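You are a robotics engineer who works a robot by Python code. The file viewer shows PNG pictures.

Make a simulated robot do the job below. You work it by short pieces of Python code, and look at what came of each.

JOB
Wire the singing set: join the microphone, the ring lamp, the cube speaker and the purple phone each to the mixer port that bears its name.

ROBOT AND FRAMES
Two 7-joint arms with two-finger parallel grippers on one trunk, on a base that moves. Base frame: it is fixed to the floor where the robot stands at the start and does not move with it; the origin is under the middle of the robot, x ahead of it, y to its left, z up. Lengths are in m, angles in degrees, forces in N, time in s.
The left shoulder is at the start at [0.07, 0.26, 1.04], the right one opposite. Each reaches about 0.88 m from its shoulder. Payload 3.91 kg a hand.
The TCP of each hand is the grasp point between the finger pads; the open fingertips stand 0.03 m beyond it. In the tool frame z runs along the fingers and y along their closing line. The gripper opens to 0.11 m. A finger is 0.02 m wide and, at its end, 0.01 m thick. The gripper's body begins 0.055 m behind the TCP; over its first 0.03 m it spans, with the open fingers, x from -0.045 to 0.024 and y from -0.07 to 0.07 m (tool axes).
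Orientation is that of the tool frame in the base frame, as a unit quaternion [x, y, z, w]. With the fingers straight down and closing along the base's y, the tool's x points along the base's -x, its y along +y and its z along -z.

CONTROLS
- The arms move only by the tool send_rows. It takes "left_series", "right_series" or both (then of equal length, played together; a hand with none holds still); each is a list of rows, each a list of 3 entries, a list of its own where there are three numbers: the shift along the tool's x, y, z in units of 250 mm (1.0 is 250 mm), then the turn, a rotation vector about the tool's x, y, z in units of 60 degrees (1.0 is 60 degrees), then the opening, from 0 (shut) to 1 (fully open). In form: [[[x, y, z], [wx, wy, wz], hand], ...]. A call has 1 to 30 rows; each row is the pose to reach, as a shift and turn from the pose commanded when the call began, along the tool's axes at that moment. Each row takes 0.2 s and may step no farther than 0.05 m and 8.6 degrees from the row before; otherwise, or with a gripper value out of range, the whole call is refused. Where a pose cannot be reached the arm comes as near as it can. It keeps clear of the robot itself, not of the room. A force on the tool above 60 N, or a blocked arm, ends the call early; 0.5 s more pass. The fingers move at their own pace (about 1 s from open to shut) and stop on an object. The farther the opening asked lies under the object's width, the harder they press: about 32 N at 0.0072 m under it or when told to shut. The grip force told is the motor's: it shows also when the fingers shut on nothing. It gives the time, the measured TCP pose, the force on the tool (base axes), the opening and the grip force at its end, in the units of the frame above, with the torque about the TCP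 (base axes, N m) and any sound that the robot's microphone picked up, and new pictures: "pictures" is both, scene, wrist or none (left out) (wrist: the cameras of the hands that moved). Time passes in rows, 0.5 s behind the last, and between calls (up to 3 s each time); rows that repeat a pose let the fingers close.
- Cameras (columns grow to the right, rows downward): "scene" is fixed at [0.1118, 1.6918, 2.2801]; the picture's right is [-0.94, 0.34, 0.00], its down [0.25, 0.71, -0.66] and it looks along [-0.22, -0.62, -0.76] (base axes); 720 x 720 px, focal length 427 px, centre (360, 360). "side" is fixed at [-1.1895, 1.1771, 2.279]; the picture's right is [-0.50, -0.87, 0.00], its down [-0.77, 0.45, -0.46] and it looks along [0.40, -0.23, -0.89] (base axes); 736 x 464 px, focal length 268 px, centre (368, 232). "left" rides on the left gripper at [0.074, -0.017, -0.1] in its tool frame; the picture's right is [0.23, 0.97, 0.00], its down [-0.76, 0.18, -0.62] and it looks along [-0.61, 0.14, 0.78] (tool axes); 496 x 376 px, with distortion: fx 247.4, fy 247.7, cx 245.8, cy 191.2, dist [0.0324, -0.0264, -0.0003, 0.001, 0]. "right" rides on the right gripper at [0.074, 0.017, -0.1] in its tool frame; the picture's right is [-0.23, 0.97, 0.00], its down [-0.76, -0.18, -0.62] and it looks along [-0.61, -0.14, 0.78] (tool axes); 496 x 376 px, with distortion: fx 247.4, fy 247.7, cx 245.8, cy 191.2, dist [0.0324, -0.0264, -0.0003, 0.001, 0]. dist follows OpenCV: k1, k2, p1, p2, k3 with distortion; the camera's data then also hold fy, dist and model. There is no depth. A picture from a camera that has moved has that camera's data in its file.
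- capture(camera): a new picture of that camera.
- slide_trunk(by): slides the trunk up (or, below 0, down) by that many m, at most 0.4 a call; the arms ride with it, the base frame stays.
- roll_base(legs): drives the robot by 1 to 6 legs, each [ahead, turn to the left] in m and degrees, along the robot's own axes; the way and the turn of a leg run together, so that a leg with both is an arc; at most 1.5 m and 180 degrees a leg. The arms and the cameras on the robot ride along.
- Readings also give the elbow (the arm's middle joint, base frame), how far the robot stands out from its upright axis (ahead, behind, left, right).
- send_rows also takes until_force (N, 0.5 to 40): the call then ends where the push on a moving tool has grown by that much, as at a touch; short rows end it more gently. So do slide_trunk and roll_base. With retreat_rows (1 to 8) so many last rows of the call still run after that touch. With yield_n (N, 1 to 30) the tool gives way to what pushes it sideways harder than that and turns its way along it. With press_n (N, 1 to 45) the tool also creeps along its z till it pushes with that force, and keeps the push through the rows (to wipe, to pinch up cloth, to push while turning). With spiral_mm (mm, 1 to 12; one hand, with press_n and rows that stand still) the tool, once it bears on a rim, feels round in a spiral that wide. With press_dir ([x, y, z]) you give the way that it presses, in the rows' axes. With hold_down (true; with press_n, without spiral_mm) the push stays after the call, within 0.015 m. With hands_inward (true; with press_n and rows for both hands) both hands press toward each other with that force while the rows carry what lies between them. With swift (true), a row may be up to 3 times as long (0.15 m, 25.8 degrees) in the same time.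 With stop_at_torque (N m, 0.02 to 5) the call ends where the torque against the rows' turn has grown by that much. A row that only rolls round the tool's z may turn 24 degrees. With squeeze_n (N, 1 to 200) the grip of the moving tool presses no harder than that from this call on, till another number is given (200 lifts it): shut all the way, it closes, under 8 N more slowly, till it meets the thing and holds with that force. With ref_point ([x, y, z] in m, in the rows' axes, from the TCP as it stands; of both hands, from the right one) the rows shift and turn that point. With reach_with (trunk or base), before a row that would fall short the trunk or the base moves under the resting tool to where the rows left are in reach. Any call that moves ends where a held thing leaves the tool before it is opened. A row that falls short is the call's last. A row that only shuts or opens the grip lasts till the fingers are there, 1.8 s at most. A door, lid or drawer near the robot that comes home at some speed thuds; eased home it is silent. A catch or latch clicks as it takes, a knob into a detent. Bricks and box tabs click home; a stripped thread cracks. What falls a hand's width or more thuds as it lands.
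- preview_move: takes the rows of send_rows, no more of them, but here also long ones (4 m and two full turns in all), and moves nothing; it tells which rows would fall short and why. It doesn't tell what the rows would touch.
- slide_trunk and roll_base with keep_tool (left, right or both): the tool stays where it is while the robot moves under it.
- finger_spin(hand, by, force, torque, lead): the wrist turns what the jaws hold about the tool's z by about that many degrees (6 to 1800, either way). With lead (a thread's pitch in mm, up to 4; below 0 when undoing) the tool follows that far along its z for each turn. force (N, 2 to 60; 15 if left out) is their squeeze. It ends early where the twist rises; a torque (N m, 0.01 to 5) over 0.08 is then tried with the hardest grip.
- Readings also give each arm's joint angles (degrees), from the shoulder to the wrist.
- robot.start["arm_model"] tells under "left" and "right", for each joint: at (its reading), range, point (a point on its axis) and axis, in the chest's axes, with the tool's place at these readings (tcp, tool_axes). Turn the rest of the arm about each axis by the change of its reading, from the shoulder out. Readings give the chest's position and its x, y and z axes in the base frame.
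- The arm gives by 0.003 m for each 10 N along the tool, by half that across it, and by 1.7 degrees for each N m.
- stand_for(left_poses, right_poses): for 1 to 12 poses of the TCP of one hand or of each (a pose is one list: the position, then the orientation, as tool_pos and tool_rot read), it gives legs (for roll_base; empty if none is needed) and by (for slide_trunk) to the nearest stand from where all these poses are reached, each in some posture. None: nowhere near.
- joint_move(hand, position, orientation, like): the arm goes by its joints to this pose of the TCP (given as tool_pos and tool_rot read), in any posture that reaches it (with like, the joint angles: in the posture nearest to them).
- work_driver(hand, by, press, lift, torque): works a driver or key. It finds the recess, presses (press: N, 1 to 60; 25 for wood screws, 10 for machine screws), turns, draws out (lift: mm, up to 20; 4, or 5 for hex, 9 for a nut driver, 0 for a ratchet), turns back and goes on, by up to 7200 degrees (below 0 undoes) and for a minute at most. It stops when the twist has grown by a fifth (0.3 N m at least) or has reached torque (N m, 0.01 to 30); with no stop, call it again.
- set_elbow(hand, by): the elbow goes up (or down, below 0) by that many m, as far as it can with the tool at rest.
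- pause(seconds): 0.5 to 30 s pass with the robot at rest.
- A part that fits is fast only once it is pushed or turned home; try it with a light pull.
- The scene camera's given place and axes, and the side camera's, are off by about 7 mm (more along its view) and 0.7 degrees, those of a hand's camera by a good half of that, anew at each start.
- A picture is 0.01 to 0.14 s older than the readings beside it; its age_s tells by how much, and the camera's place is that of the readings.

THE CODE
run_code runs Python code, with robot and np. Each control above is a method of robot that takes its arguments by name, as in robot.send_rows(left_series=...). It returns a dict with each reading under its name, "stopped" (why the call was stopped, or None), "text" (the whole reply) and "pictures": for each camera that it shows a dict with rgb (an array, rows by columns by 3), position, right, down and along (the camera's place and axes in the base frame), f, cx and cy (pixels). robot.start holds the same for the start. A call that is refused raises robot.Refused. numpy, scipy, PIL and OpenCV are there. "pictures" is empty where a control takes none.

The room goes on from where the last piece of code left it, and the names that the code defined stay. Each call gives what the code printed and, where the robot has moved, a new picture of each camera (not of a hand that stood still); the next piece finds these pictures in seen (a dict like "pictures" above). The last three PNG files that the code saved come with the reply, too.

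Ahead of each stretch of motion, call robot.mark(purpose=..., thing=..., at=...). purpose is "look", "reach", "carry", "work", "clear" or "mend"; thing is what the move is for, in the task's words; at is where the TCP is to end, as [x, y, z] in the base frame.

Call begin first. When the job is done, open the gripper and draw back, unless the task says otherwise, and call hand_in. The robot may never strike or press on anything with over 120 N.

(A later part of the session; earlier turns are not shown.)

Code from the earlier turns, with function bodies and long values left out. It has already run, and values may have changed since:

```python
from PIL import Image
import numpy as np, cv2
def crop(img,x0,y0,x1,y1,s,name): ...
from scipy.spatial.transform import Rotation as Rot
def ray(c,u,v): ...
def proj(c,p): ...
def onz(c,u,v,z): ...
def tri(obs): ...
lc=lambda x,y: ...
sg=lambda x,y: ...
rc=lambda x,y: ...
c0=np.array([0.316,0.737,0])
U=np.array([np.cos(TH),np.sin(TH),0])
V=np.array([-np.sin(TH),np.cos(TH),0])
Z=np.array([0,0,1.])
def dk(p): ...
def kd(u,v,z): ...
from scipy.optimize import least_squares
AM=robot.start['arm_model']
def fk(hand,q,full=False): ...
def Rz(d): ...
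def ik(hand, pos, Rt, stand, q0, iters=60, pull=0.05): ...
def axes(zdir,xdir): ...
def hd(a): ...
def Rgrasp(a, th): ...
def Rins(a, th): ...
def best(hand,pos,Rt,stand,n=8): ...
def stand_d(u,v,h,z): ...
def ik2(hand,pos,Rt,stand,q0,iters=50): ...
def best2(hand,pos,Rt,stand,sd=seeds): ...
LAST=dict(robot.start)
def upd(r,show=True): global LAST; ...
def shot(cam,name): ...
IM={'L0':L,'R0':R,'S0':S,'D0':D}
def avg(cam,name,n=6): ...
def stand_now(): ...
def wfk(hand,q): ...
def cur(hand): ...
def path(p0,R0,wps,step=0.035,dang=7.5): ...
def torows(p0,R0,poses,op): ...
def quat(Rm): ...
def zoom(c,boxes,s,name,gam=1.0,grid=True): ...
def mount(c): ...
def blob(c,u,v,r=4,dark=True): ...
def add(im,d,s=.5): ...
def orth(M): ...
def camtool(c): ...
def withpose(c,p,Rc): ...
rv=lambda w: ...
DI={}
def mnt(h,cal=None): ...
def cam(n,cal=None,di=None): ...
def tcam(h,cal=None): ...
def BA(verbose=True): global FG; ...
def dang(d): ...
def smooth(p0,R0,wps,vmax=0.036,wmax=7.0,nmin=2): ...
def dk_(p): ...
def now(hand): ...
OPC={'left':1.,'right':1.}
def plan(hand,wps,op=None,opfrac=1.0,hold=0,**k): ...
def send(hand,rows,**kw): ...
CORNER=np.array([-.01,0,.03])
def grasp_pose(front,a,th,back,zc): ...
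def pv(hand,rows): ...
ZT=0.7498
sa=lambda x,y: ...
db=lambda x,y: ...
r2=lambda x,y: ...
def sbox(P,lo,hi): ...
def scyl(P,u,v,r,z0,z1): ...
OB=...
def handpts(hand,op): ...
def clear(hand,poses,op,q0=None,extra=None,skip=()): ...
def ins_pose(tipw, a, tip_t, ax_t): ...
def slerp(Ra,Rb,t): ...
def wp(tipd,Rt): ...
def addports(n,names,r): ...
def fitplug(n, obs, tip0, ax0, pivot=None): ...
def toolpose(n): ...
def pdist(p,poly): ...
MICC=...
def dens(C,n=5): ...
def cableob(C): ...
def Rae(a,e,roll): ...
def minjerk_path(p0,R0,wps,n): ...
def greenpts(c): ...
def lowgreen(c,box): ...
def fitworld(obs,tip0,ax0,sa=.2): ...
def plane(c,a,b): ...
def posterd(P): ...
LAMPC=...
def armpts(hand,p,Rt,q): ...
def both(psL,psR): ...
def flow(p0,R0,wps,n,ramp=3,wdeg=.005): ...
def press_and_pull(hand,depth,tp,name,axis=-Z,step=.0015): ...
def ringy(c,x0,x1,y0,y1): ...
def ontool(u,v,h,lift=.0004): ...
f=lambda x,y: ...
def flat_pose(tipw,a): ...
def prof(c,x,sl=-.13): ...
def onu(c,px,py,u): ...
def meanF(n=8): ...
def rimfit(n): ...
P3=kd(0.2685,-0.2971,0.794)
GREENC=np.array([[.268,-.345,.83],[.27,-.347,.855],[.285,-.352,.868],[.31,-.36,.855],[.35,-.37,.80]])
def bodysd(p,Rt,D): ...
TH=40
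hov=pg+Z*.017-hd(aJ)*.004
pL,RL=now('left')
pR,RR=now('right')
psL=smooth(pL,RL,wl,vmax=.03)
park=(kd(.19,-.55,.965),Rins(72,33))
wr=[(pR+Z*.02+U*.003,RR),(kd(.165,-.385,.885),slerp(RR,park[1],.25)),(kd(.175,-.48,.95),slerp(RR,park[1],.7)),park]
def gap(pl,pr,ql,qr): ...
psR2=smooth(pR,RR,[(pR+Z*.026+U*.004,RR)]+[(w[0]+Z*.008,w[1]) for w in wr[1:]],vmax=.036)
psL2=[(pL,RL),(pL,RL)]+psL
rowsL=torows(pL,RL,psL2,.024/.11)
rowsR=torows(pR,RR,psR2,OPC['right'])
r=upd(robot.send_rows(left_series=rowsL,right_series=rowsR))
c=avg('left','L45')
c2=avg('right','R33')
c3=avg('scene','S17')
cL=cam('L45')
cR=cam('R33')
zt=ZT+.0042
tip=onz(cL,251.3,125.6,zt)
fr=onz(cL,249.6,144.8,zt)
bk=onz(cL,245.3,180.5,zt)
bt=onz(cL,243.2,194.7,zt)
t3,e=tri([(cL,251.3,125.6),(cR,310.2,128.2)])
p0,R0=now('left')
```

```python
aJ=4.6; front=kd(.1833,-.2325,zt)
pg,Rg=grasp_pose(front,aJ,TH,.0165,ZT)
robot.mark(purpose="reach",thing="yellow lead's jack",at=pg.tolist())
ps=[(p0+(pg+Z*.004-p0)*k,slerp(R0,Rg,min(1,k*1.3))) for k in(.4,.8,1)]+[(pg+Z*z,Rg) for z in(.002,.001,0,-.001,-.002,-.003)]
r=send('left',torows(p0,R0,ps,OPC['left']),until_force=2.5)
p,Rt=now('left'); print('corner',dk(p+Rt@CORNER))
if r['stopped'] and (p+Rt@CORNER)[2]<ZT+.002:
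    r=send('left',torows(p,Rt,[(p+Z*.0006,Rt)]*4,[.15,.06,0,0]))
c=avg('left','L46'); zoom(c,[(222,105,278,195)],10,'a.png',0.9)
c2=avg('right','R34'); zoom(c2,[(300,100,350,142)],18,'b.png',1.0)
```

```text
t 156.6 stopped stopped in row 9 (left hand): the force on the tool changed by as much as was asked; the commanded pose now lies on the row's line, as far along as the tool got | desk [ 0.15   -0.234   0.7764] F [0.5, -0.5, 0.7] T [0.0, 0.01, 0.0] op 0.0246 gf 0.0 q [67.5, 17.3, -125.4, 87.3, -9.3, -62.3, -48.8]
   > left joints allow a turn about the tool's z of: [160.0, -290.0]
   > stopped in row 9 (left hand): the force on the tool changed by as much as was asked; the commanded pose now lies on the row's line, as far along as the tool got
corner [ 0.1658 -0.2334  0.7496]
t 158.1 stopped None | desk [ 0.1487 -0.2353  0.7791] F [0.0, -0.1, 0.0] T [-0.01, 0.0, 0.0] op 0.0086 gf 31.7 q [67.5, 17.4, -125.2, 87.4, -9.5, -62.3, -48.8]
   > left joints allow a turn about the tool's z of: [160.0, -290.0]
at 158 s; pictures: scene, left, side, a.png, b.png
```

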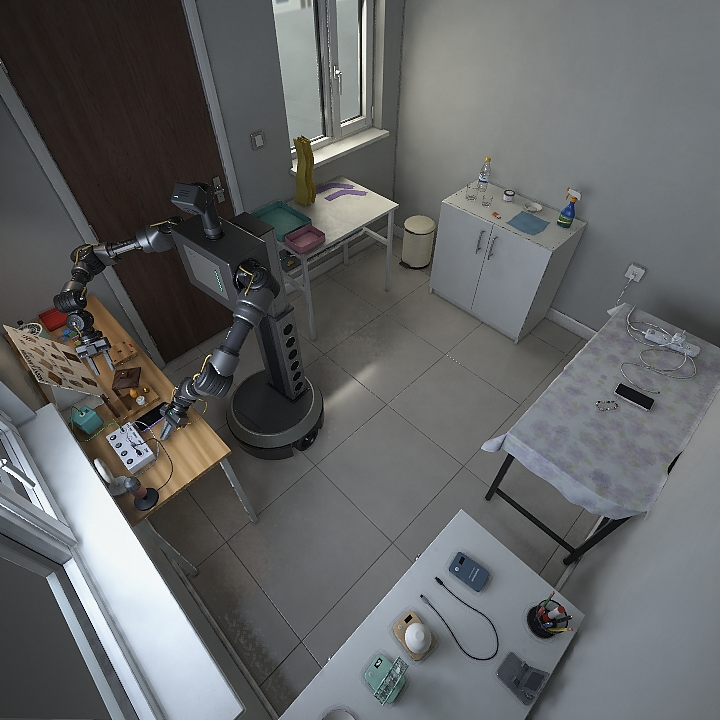

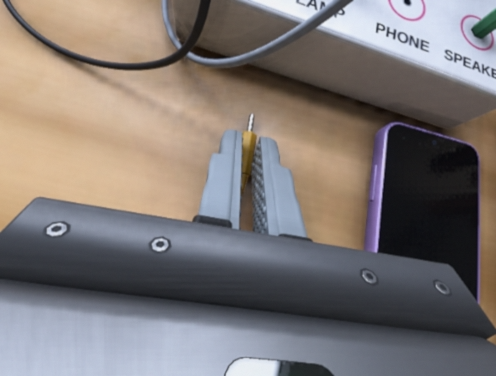

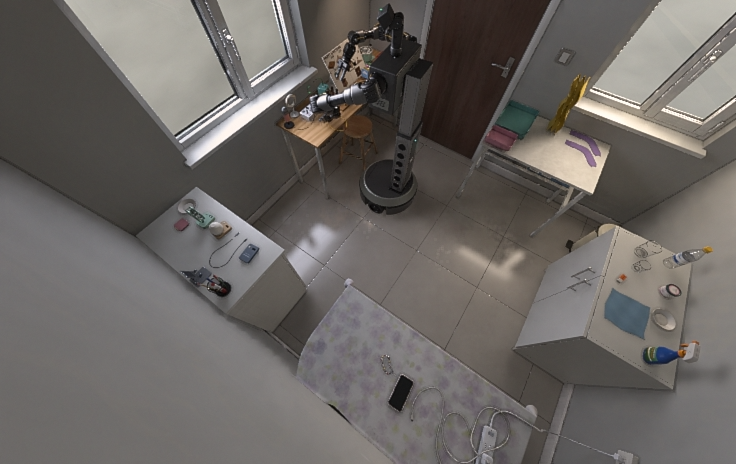

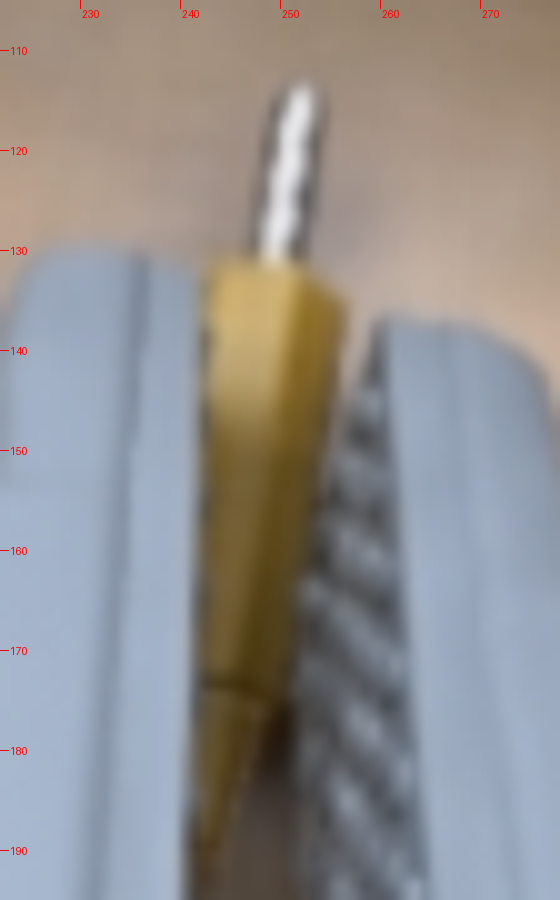

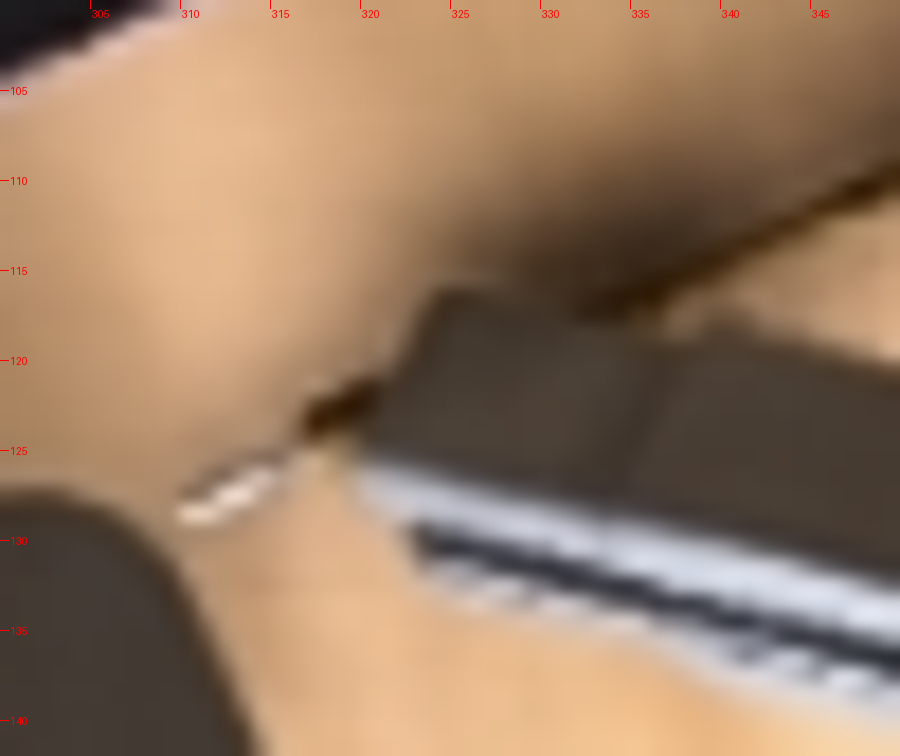

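```python
cL=cam('L46'); cR=cam('R34'); p0,R0=toolpose('L46')
tip=onz(cL,252.2,113.6,zt+.0003); bk=onz(cL,244.8,174.5,zt+.0003); fr=onz(cL,249.3,134.3,zt+.0003)
print(dk(tip),dk(fr),dk(bk),dang(tip-bk),dang(tip-fr),np.linalg.norm(tip-fr),np.linalg.norm(fr-bk))
t3,e=tri([(cL,252.2,113.6),(cR,309.9,128.7)]); print('tri',dk(t3),e)
tip_t=R0.T@(tip-p0); ax_t=R0.T@hd(dang(R0[:,2])); ax_t[1]=0; ax_t/=np.linalg.norm(ax_t)
print('tip_t',tip_t,ax_t,np.degrees(np.arctan2(ax_t[0],ax_t[2])),'corner',dk(p0+R0@CORNER))
# overlay of the lead models
from PIL import ImageDraw
def overlay(n,curves,s,name,box=None):
    c=cam(n); im=Image.fromarray(IM[n]['rgb']).resize((int(IM[n]['rgb'].shape[1]*s),int(IM[n]['rgb'].shape[0]*s)),Image.BICUBIC); d=ImageDraw.Draw(im)
    for C,col in curves:
        for x in C:
            q=proj(c,kd(*x))*s; d.ellipse([q[0]-3,q[1]-3,q[0]+3,q[1]+3],fill=col)
    if box: im=im.crop([int(b*s) for b in box])
    im.save(name)
cv=[(LAMPC,(255,0,0)),(MICC,(0,0,255)),(GREENC,(255,0,255))]
overlay('R34',cv,6,'a.png',(180,110,340,230)); overlay('S17',cv,7,'b.png',(90,390,200,500)); overlay('L45',cv,2,'c.png')
```

```text
[ 0.1977 -0.2311  0.7543] [ 0.1838 -0.2325  0.7543] [ 0.1583 -0.2357  0.7543] 6.728288391734503 5.7594076560890155 0.01393819628716708 0.025668828302523775
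tri [ 0.1979 -0.231   0.7548] [[0.1, -0.7], [0.2, -0.2]]
tip_t [0.0128 0.     0.0523] [0.6452 0.     0.764 ] 40.18131795652873 corner [ 0.1661 -0.2336  0.7513]
at 158 s; pictures: a.png, b.png, c.png
```

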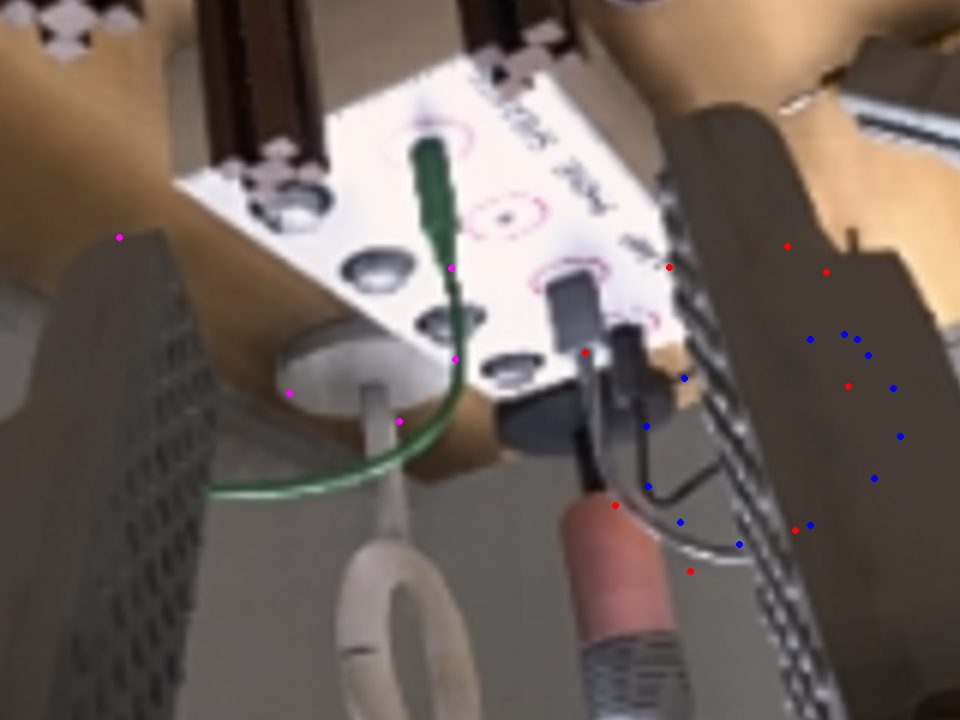

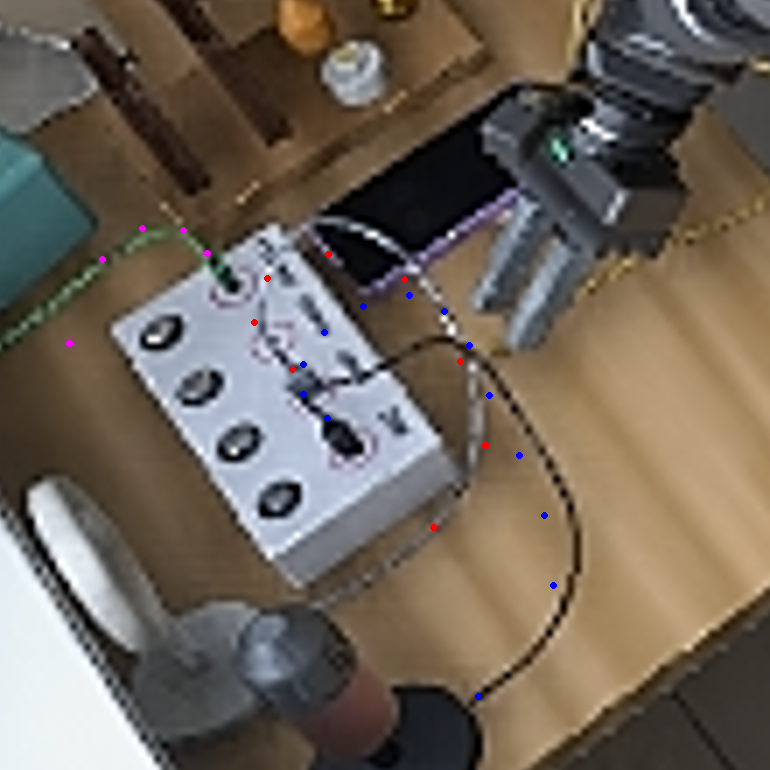

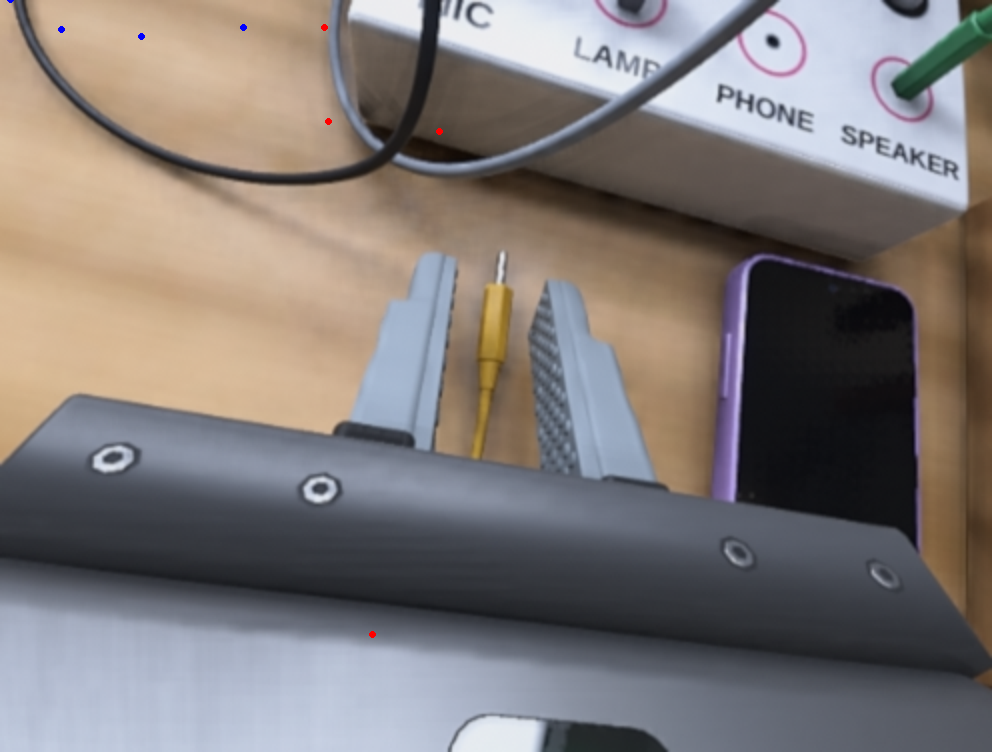

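```python
from scipy.interpolate import CubicSpline
def fitlead(C0,obs,fix=1):
    C0=np.array(C0,float); s=np.r_[0,np.cumsum(np.linalg.norm(np.diff(C0,axis=0),axis=1))]; ss=np.linspace(0,s[-1],160); cs={n:cam(n) for n in obs}
    def curve(x): return CubicSpline(s,np.vstack([C0[:fix],C0[fix:]+x.reshape(-1,3)]))(ss)
    def res(x):
        D=curve(x); W=c0[None]*np.array([1,1,0])+D[:,:1]*U+D[:,1:2]*V+D[:,2:3]*Z; r=[]
        for n,(pts,sg) in obs.items():
            c=cs[n]; d=W-np.array(c['position']); zc=np.maximum(d@c['along'],.02); Q=np.c_[c['cx']+c['f']*(d@c['right'])/zc,c['cy']+c['f']*(d@c['down'])/zc]
            A=Q[:-1];B=Q[1:]-A
            for p in pts:
                t=np.clip(((p-A)*B).sum(1)/((B*B).sum(1)+1e-9),0,1); r.append(np.linalg.norm(A+B*t[:,None]-p,axis=1).min()/sg)
        return np.r_[r,x/.012,(np.diff(D[::8],3,axis=0)/.003).ravel()]
    o=least_squares(res,np.zeros((len(C0)-fix)*3),x_scale=.005,loss='soft_l1',max_nfev=60); print('cost',round(o.cost,1)); return curve(o.x)[::8]
S=lambda L:np.array(L)/7+[90,390]; Rr_=lambda L:np.array(L)/6+[180,110]; L2=lambda L:np.array(L)/2
LAMP2=fitlead(LAMPC,{'L45':(L2([(775,0),(700,55),(620,105),(540,150),(460,170),(400,160),(355,120),(338,50),(342,0)]),2),
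 'S17':(S([(275,335),(262,300),(320,220),(370,232),(415,265),(450,320),(472,380),(475,450),(455,500),(400,560)]),.7),
 'R34':(Rr_([(590,350),(598,420),(612,490),(650,530),(700,552),(750,556)]),1)})
MIC2=fitlead(MICC,{'L45':(L2([(432,0),(425,80),(390,155),(300,178),(200,165),(100,120),(40,55),(20,0)]),2),
 'S17':(S([(320,410),(325,385),(380,370),(440,340),(480,355),(520,410),(560,480),(578,550),(560,620),(520,670)]),.7),
 'R34':(Rr_([(640,420),(645,480),(662,502),(690,485),(720,462)]),1)})
GREEN2=fitlead([[.268,-.345,.83],[.27,-.347,.855],[.285,-.352,.872],[.31,-.36,.875],[.34,-.37,.865],[.37,-.385,.85]],{'S17':(S([(205,255),(170,232),(130,245),(80,280),(0,345)]),.7),'R34':(Rr_([(455,290),(460,370),(440,430),(380,470),(300,488),(215,492)]),1)})
print(LAMP2.round(3),MIC2.round(3),GREEN2.round(3)[::3])
cv=[(LAMP2,(255,0,0)),(MIC2,(0,0,255)),(GREEN2,(255,0,255))]
overlay('R34',cv,6,'a.png',(180,110,340,230)); overlay('S17',cv,7,'b.png',(90,390,200,500)); overlay('L45',cv,2,'c.png')
```

```text
cost 9.6
cost 26.8
cost 4.4
[[ 0.268 -0.25   0.82 ]
 [ 0.269 -0.249  0.841]
 [ 0.267 -0.25   0.859]
 [ 0.262 -0.251  0.874]
 [ 0.254 -0.254  0.886]
 [ 0.244 -0.258  0.894]
 [ 0.231 -0.261  0.898]
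 [ 0.218 -0.263  0.897]
 [ 0.207 -0.262  0.89 ]
 [ 0.199 -0.259  0.878]
 [ 0.193 -0.253  0.863]
 [ 0.19  -0.244  0.845]
 [ 0.19  -0.234  0.827]
 [ 0.192 -0.222  0.809]
 [ 0.196 -0.209  0.792]
 [ 0.204 -0.197  0.779]
 [ 0.213 -0.185  0.768]
 [ 0.226 -0.174  0.759]
 [ 0.242 -0.165  0.753]
 [ 0.262 -0.158  0.75 ]] [[ 0.268 -0.2    0.83 ]
 [ 0.271 -0.202  0.848]
 [ 0.268 -0.202  0.856]
 [ 0.259 -0.201  0.855]
 [ 0.245 -0.2    0.85 ]
 [ 0.229 -0.199  0.844]
 [ 0.213 -0.2    0.838]
 [ 0.201 -0.201  0.829]
 [ 0.193 -0.201  0.818]
 [ 0.189 -0.197  0.806]
 [ 0.188 -0.187  0.793]
 [ 0.189 -0.171  0.781]
 [ 0.191 -0.151  0.771]
 [ 0.195 -0.129  0.763]
 [ 0.202 -0.107  0.756]
 [ 0.211 -0.089  0.752]
 [ 0.223 -0.073  0.749]
 [ 0.237 -0.062  0.747]
 [ 0.254 -0.053  0.748]
 [ 0.273 -0.048  0.75 ]] [[ 0.268 -0.345  0.83 ]
 [ 0.271 -0.343  0.855]
 [ 0.282 -0.342  0.871]
 [ 0.305 -0.34   0.873]
 [ 0.329 -0.345  0.872]
 [ 0.347 -0.36   0.868]
 [ 0.364 -0.37   0.853]]
at 158 s; pictures: a.png, b.png, c.png
```

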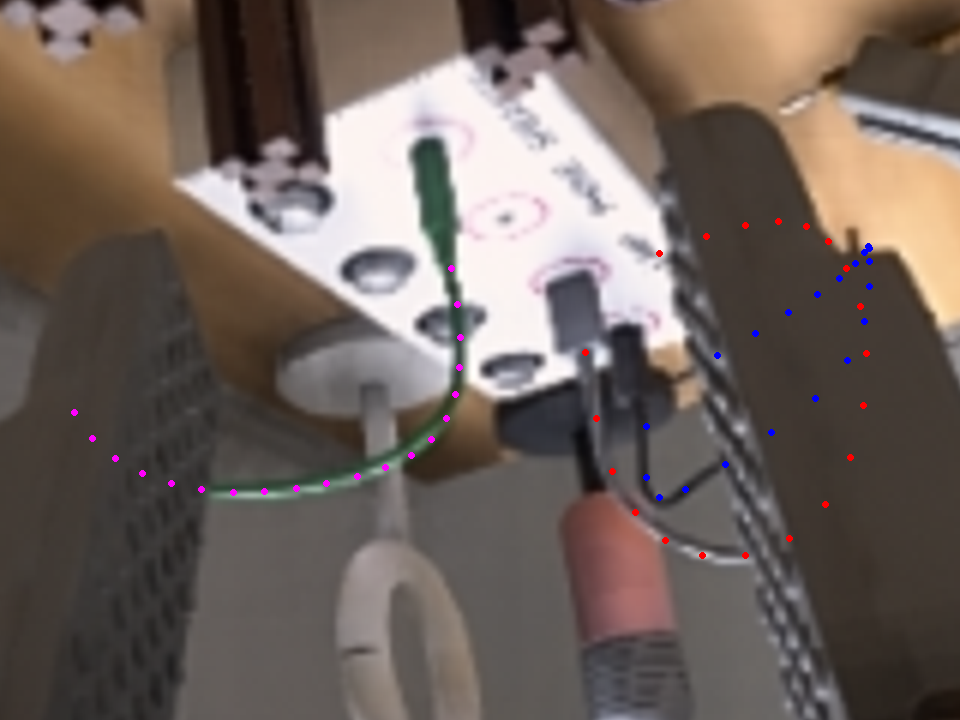

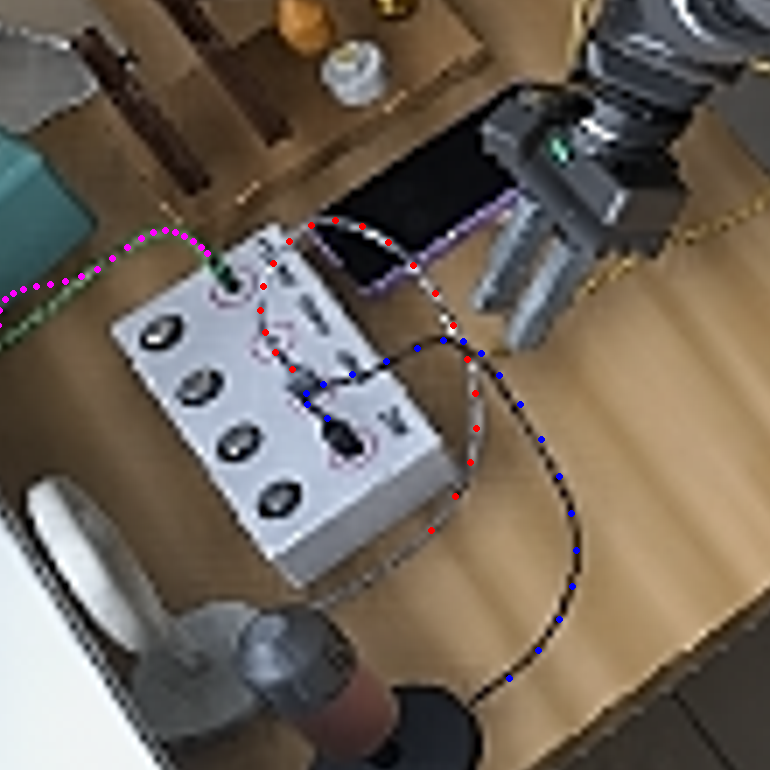

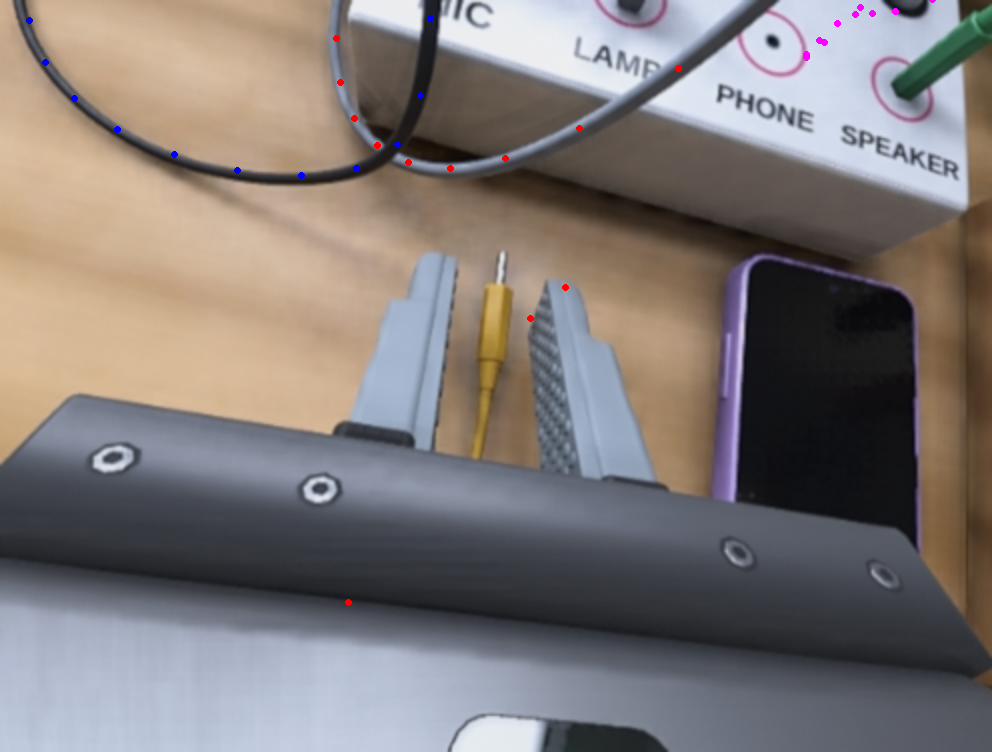

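```python
LD=dens(LAMP2); MD=dens(MIC2); GD=dens(GREEN2)
OB['lampcable']=cableob(LAMP2); OB['miccable']=cableob(MIC2); OB['green']=cableob(GREEN2)
P3=kd(.2683,-.2967,.794)
for a in (24,28,32,35,38):
    ps=[ins_pose(P3+Z*h,a,tip_t,ax_t) for h in(.005,-.0134)]
    q,e,m=ik2('left',*ps[1],stand_now(),[45,5,-53,64,-19,-67,74],60)
    cm=dk_(ps[1][0]+ps[1][1]@np.array([.082,-.019,-.11]))[None]
    print(a,'lamp',[round(float(bodysd(*x,LD)),3) for x in ps],'green',round(bodysd(*ps[1],GD),3),'cam-posts/tray/phone',[round(float(OB[k](cm)[0])-.032,3) for k in('posts','tray','phone')],'jm',round(m),round(e,4),q.round())
aI=32
p0,R0=now('left'); pI,RI=ins_pose(P3+Z*.005,aI,tip_t,ax_t); print(dk(pI), np.degrees(Rot.from_matrix(RI@Rae(aI,49.8,-180).T).magnitude()))
wps=[(p0+Z*.015-U*.012,R0),(kd(.118,-.255,.83),Rae(8,42,-40)),(kd(.115,-.295,.852),Rae(16,45,-100)),(kd(.15,-.33,.862),Rae(26,48,-155)),(kd(.205,-.33,.862),RI),(pI+Z*.008,RI),(pI,RI)]
psC=smooth(p0,R0,wps,vmax=.025,wmax=7.6); print(len(psC))
ex=np.array([list(tip_t)+[.002],list(tip_t-ax_t*.014)+[.005]])
clear('left',psC,.0086,LAST['left_joint angles'],extra=ex)
print('lamp',[round(float(bodysd(*x,LD)),3) for x in psC]); print('green',[round(float(bodysd(*x,GD)),3) for x in psC])
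print('span',[round(float(np.linalg.norm(p+Rt@(tip_t-ax_t*.05)-kd(.04,-.36,.755))),3) for p,Rt in psC])
print('gap',[gap(x,park,LAST['left_joint angles'],LAST['right_joint angles']) for x in psC[::4]])
```

```text
24 lamp [0.009, -0.005] green 0.017 cam-posts/tray/phone [0.058, 0.044, 0.067] jm 21 0.0 [ 42.  -2. -60.  60.  13. -73.  62.]
28 lamp [0.012, -0.003] green 0.015 cam-posts/tray/phone [0.048, 0.037, 0.067] jm 19 0.0 [ 43.  -4. -60.  57.  16. -74.  62.]
32 lamp [0.014, 0.0] green 0.014 cam-posts/tray/phone [0.037, 0.032, 0.067] jm 17 0.0 [ 44.  -6. -61.  53.  20. -75.  63.]
35 lamp [0.016, 0.002] green 0.012 cam-posts/tray/phone [0.028, 0.029, 0.067] jm 16 0.0 [ 45.  -7. -61.  50.  21. -76.  64.]
38 lamp [0.019, 0.004] green 0.011 cam-posts/tray/phone [0.02, 0.027, 0.068] jm 14 0.0 [ 46.  -9. -61.  47.  22. -77.  66.]
[ 0.248  -0.3094  0.8472] 0.018682043471278026
38
clear {'desk': (0.0089, 0, [0.004, 0.0, 0.042]), 'mixer': (0.0025, 37, [0.013, 0.0, 0.052]), 'knobs': (0.0251, 37, [0.004, 0.0, 0.042]), 'posts': (0.0371, 33, [0.024, -0.07, -0.055]), 'phone': (0.0282, 0, [-0.045, 0.07, -0.055]), 'lampcable': (0.0181, 37, [-0.01, 0.07, -0.055]), 'miccable': (0.0372, 1, [0.01, -0.014, 0.03]), 'green': (0.015, 37, [-0.01, -0.024, -0.01])} jm 1 [ 44.  -5. -61.  56.  23. -78.  60.]
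lamp [0.03, 0.032, 0.035, 0.037, 0.04, 0.04, 0.04, 0.039, 0.038, 0.037, 0.037, 0.037, 0.038, 0.039, 0.041, 0.043, 0.045, 0.047, 0.049, 0.051, 0.052, 0.054, 0.055, 0.055, 0.055, 0.054, 0.054, 0.052, 0.051, 0.048, 0.046, 0.044, 0.044, 0.045, 0.043, 0.03, 0.02, 0.014]
green [0.139, 0.14, 0.14, 0.139, 0.139, 0.138, 0.137, 0.137, 0.135, 0.133, 0.131, 0.13, 0.128, 0.127, 0.126, 0.126, 0.125, 0.125, 0.125, 0.125, 0.124, 0.122, 0.12, 0.117, 0.114, 0.11, 0.105, 0.099, 0.092, 0.083, 0.073, 0.06, 0.047, 0.033, 0.018, 0.014, 0.014, 0.014]
span [0.16, 0.156, 0.153, 0.149, 0.145, 0.141, 0.137, 0.135, 0.133, 0.133, 0.132, 0.132, 0.133, 0.133, 0.134, 0.134, 0.135, 0.136, 0.138, 0.139, 0.141, 0.144, 0.147, 0.15, 0.154, 0.159, 0.163, 0.168, 0.173, 0.178, 0.185, 0.193, 0.203, 0.214, 0.229, 0.251, 0.258, 0.255]
gap [0.245, 0.235, 0.209, 0.196, 0.194, 0.178, 0.148, 0.108, 0.072, 0.081]
at 158 s; pictures: none, as the robot has not moved
```

```python
wps=[(p0+Z*.014-U*.008,Rae(5,40,-6)),(kd(.132,-.258,.828),Rae(9,43,-48)),(kd(.137,-.29,.85),Rae(16,46,-100)),(kd(.165,-.318,.858),Rae(25,49,-150)),(kd(.205,-.325,.858),RI)]
psC=smooth(p0,R0,wps,vmax=.025,wmax=8.0); print(len(psC))
clear('left',psC,.0086,LAST['left_joint angles'],extra=ex)
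print('lamp',[round(float(bodysd(*x,LD)),3) for x in psC])
q=np.array(LAST['left_joint angles'])
for i,x in enumerate(psC):
    q,e,m=ik2('left',*x,stand_now(),q,14)
    if i%3==0: print(i,q.round(),round(m),round(e,4))
print(AM['left']['range'])
rowsC=torows(p0,R0,psC,0); pv('left',rowsC)
```

```text
27
clear {'desk': (0.0096, 0, [0.004, 0.0, 0.042]), 'mixer': (0.0143, 26, [0.013, 0.0, 0.052]), 'posts': (0.0375, 25, [0.024, -0.07, -0.055]), 'phone': (0.0322, 0, [-0.045, 0.07, -0.055]), 'lampcable': (0.02, 3, [0.013, 0.0, 0.052]), 'miccable': (0.0353, 1, [0.01, -0.014, 0.03]), 'green': (0.0372, 26, [-0.01, -0.014, 0.03])} jm 5 [ 43.  -2. -69.  69.  29. -88.  60.]
lamp [0.029, 0.03, 0.03, 0.03, 0.03, 0.029, 0.028, 0.027, 0.026, 0.025, 0.025, 0.026, 0.027, 0.028, 0.03, 0.032, 0.033, 0.035, 0.036, 0.036, 0.037, 0.037, 0.038, 0.038, 0.04, 0.041, 0.042]
0 [  60.   23. -113.   90.   -1.  -65.  -64.] 30 0.0
3 [ 45.  26. -91.  95.  13. -70. -74.] 25 0.0
6 [ 39.  22. -81.  97.  20. -75. -67.] 20 0.0
9 [ 37.  19. -78.  96.  27. -79. -54.] 16 0.0
12 [ 39.  16. -80.  95.  32. -83. -34.] 12 0.0
15 [ 40.  13. -79.  92.  29. -87.  -9.] 8 0.0
18 [ 41.   9. -76.  88.  25. -90.  15.] 5 0.0
21 [ 42.   6. -74.  83.  24. -90.  37.] 5 0.0
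24 [ 43.   1. -71.  73.  27. -89.  55.] 6 0.0
[[-66.0, 170.0], [-23.0, 147.0], [-147.0, 147.0], [2.0, 144.0], [-84.0, 84.0], [-115.0, 115.0], [-172.0, 172.0]]
27 rows: every row is in reach
at 158 s; pictures: scene, side
```

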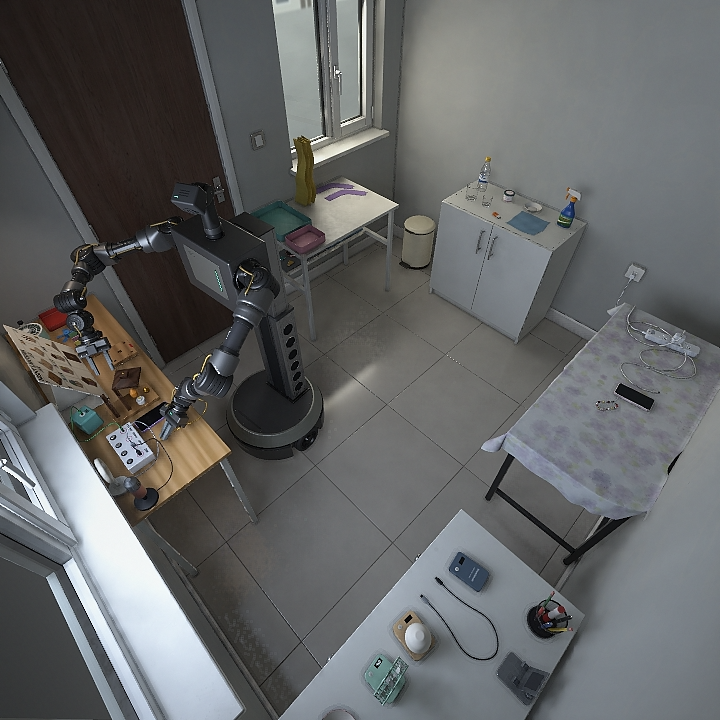

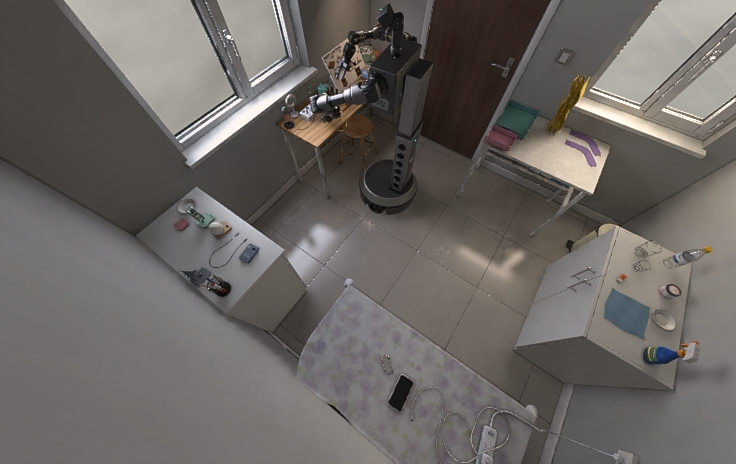

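```python
robot.mark(purpose="carry",thing="yellow lead's jack to the mixer's PHONE port",at=pI.tolist())
r=send('left',rowsC)
c=avg('left','L47'); Image.fromarray(c['rgb']).resize((992,752),Image.BICUBIC).save('a.png')
c2=avg('right','R35'); Image.fromarray(c2['rgb']).resize((992,752),Image.BICUBIC).save('b.png')
c3=avg('scene','S18'); DI['S18']=DI['S0']; zoom(c3,[(60,360,240,520)],5.5,'c.png',0.8)
```

```text
t 163.8 stopped None | desk [ 0.2042 -0.3232  0.8574] F [0.0, 0.3, 0.7] T [0.01, 0.0, -0.03] op 0.0086 gf 31.6 q [42.5, -4.1, -70.0, 66.0, 44.1, -86.3, 46.7]
   > left joints allow a turn about the tool's z of: [360.0, -70.0]
at 164 s; pictures: scene, left, side, a.png, b.png, c.png
```

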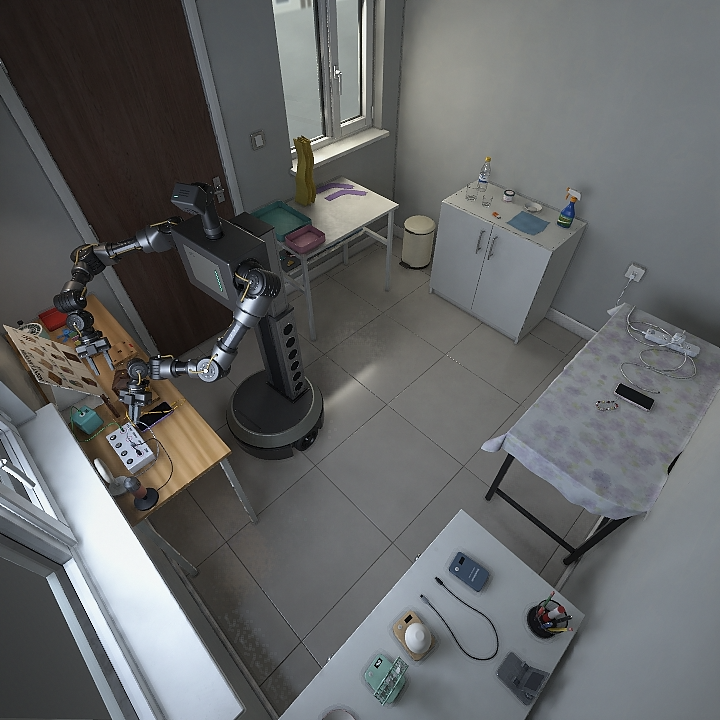

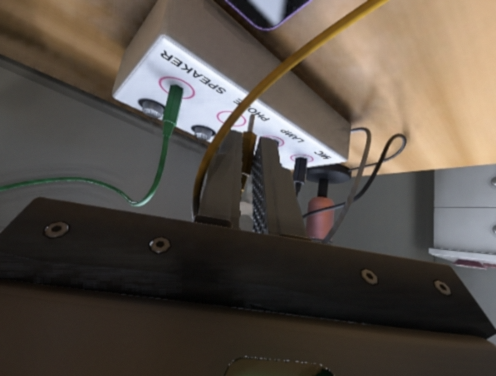

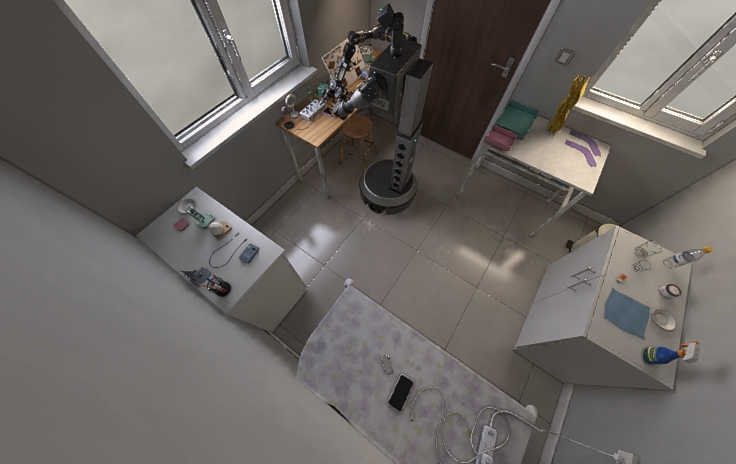

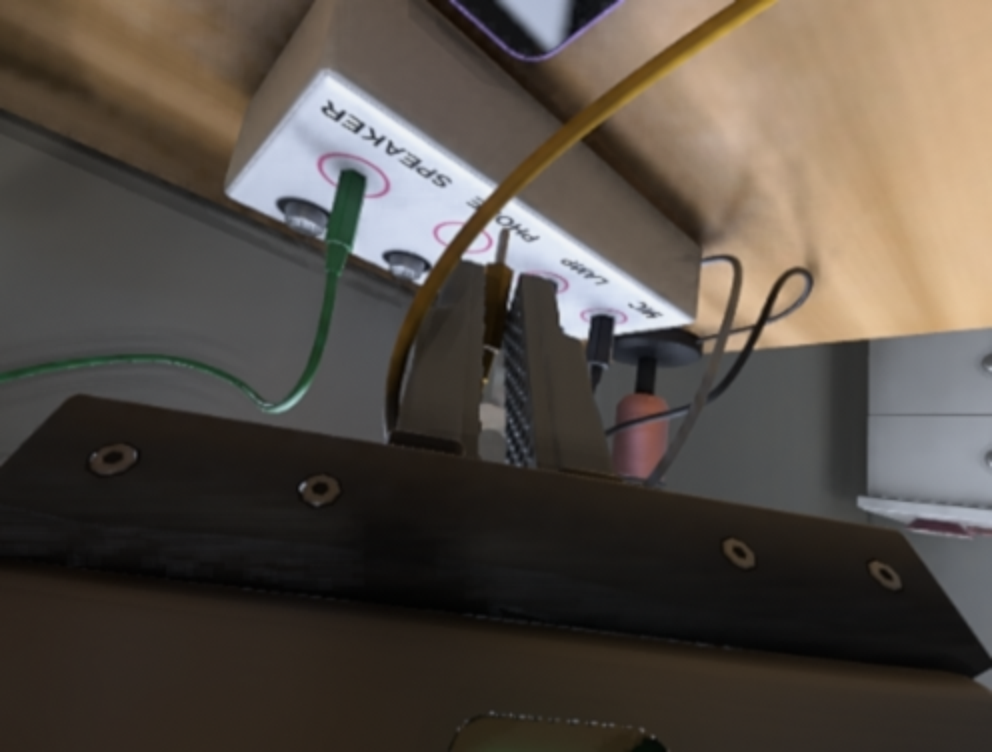

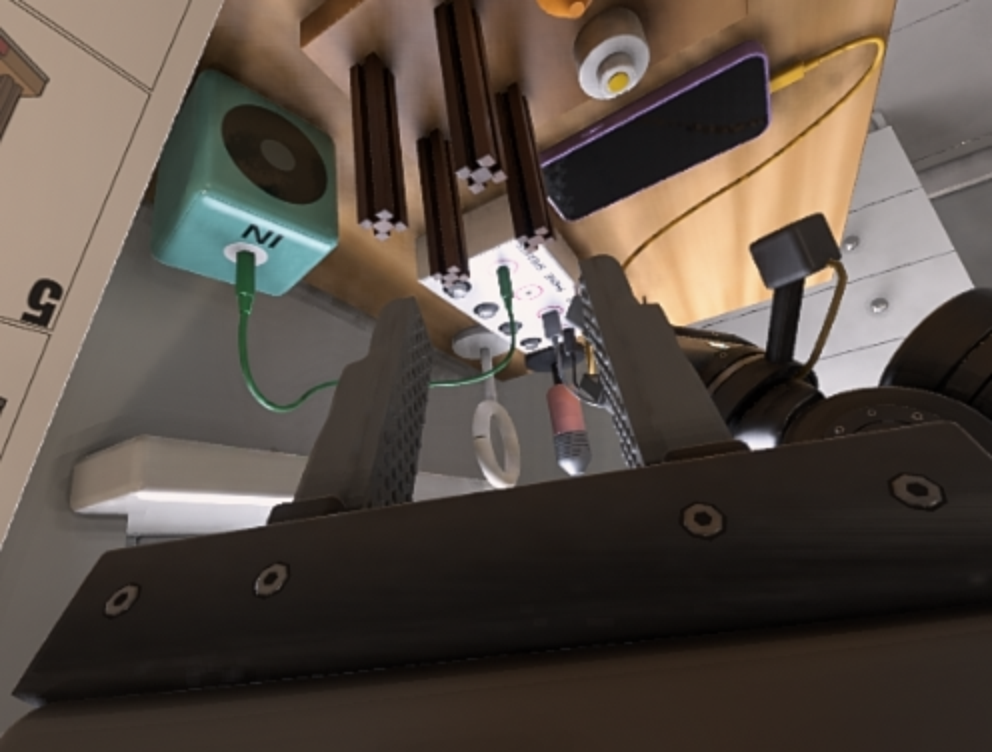

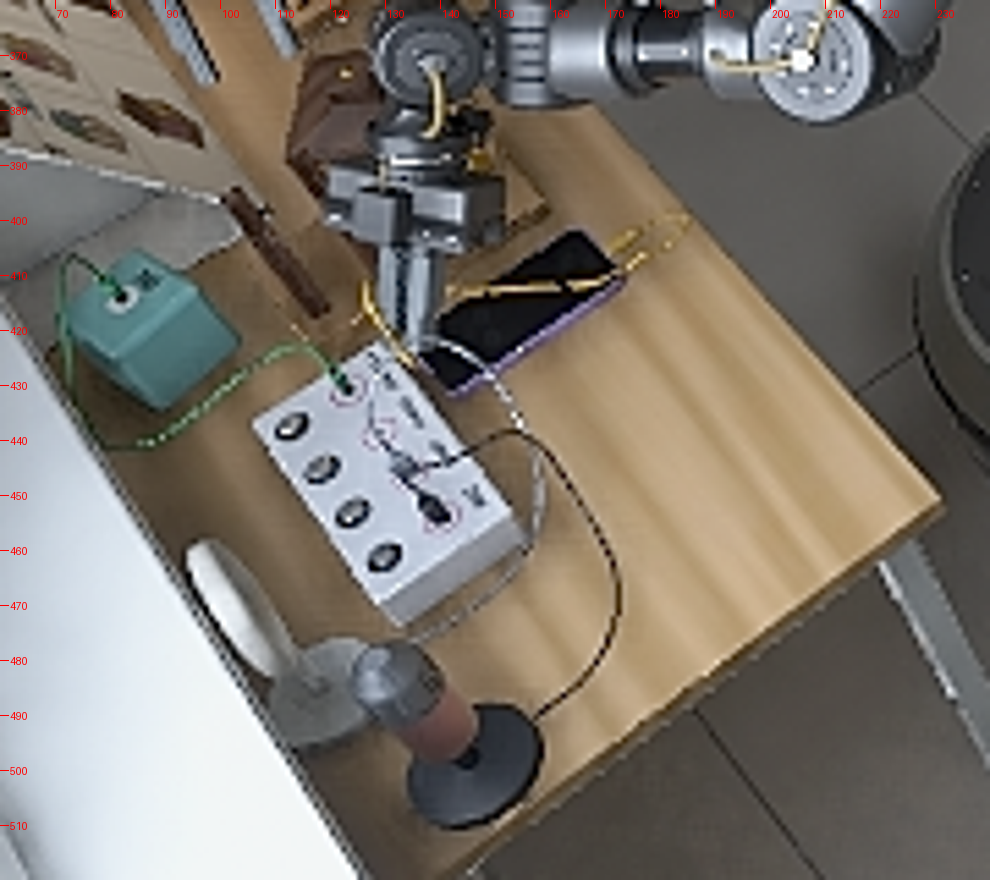

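```python
zoom(IM['L47'],[(210,95,280,195)],10,'a.png',0.6)
cL=cam('L47'); p,Rt=toolpose('L47')
print(proj(cL,p+Rt@tip_t),proj(cL,P3),dk(p+Rt@tip_t),np.round([Rt@ax_t@U,Rt@ax_t@V,(Rt@ax_t)[2]],4))
def ringfit(n,P,z=.794,R=None):
    c=cam(n); g=IM[n]['rgb'].astype(float); q=proj(c,P); x0,y0=int(q[0])-30,int(q[1])-25
    sub=g[y0:y0+50,x0:x0+60]; w=sub[...,0]-sub[...,1]-.6*np.clip(sub[...,1]-sub[...,2],0,None)*3
    w=w-np.median(w[sub.sum(2)>np.percentile(sub.sum(2),70)]); ys,xs=np.nonzero((w>14)&(sub[...,2]>90)&(sub[...,2]>sub[...,1]))
    Q=np.array([dk_(onz(c,x0+x+.5,y0+y+.5,z))[:2] for x,y in zip(xs,ys)]); ww=w[ys,xs]; Pd=dk_(P)[:2]
    k=np.abs(np.linalg.norm(Q-Pd,axis=1)-.0115)<.005; Q=Q[k]; ww=ww[k]
    o=least_squares(lambda x:(np.linalg.norm(Q-x[:2],axis=1)-x[2])*np.sqrt(ww),[*Pd,.011],x_scale=.001); print(n,'ring',o.x.round(4),len(Q)); return kd(o.x[0],o.x[1],z)
for n in('L45','L47','R34'): ringfit(n,P3)
```

```text
[252.2 113.6] [231.084  119.0152] [ 0.2246 -0.3113  0.8098] [ 0.0073  0.0032 -1.    ]
Traceback (most recent call last):
  File "code114", line 11, in <module>
    for n in('L45','L47','R34'): ringfit(n,P3)
                                 ~~~~~~~^^^^^^
  File "code114", line 7, in ringfit
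    w=w-np.median(w[sub.sum(2)>np.percentile(sub.sum(2),70)]); ys,xs=np.nonzero((w>14)&(sub[...,2]>90)&(sub[...,2]>sub[...,1]))
                               ~~~~~~~~~~~~~^^^^^^^^^^^^^^^
IndexError: index -1 is out of bounds for axis 0 with size 0
at 164 s; pictures: a.png
```

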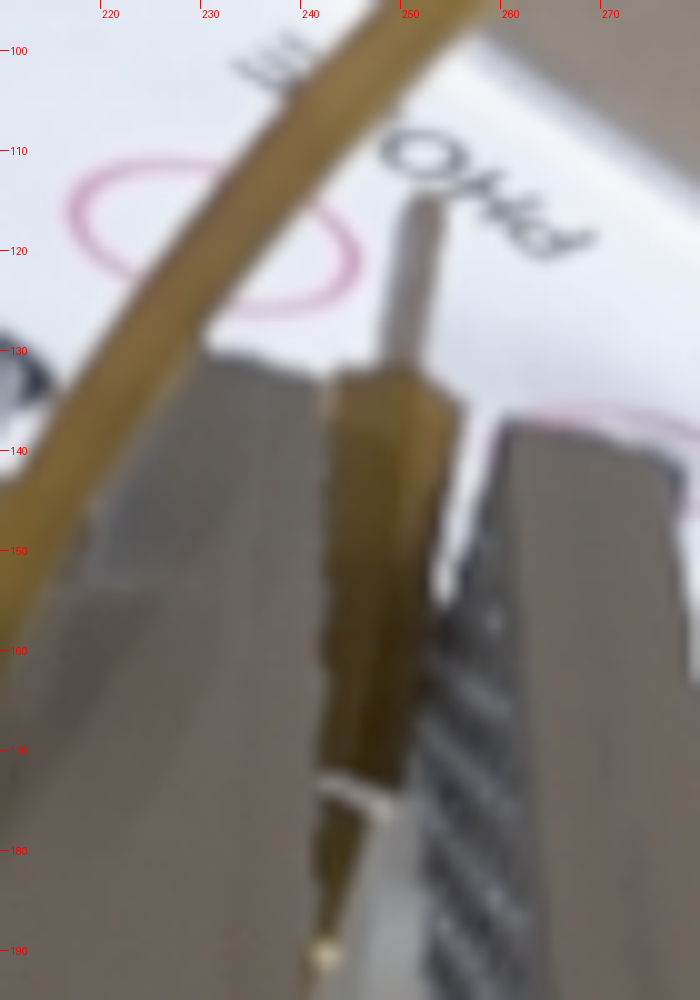

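```python
p0,R0=now('left'); pI,RI=ins_pose(P3+Z*.005,aI,tip_t,ax_t)
ps=smooth(p0,R0,[(p0+(pI-p0)*.7+Z*.004,RI),(pI,RI)],vmax=.014)
r=send('left',torows(p0,R0,ps,0))
c=avg('left','L48'); zoom(c,[(222,85,282,145)],15,'a.png',0.7)
c2=avg('right','R36'); zoom(c2,[(245,130,285,175)],20,'b.png',0.9)
Image.fromarray(c2['rgb']).resize((992,752),Image.BICUBIC).save('c.png')
p,Rt=toolpose('L48'); t=p+Rt@tip_t
print('tip',dk(t),np.round([Rt@ax_t@U,Rt@ax_t@V,(Rt@ax_t)[2]],4),'L',proj(cam('L48'),t),proj(cam('L48'),P3),'R',proj(cam('R36'),t),proj(cam('R36'),P3))
```

```text
t 165.3 stopped None | desk [ 0.2486 -0.3096  0.8468] F [0.0, 0.1, 0.6] T [-0.04, -0.01, -0.02] op 0.0086 gf 31.9 q [42.9, -8.4, -57.8, 53.7, 35.0, -75.5, 45.9]
   > left joints allow a turn about the tool's z of: [360.0, -40.0]
tip [ 0.2693 -0.2969  0.7993] [ 0.0006 -0.0021 -1.    ] L [252.2 113.6] [254.8423 105.5716] R [264.6487 149.3481] [264.7499 146.4526]
at 165 s; pictures: scene, left, side, a.png, b.png, c.png
```

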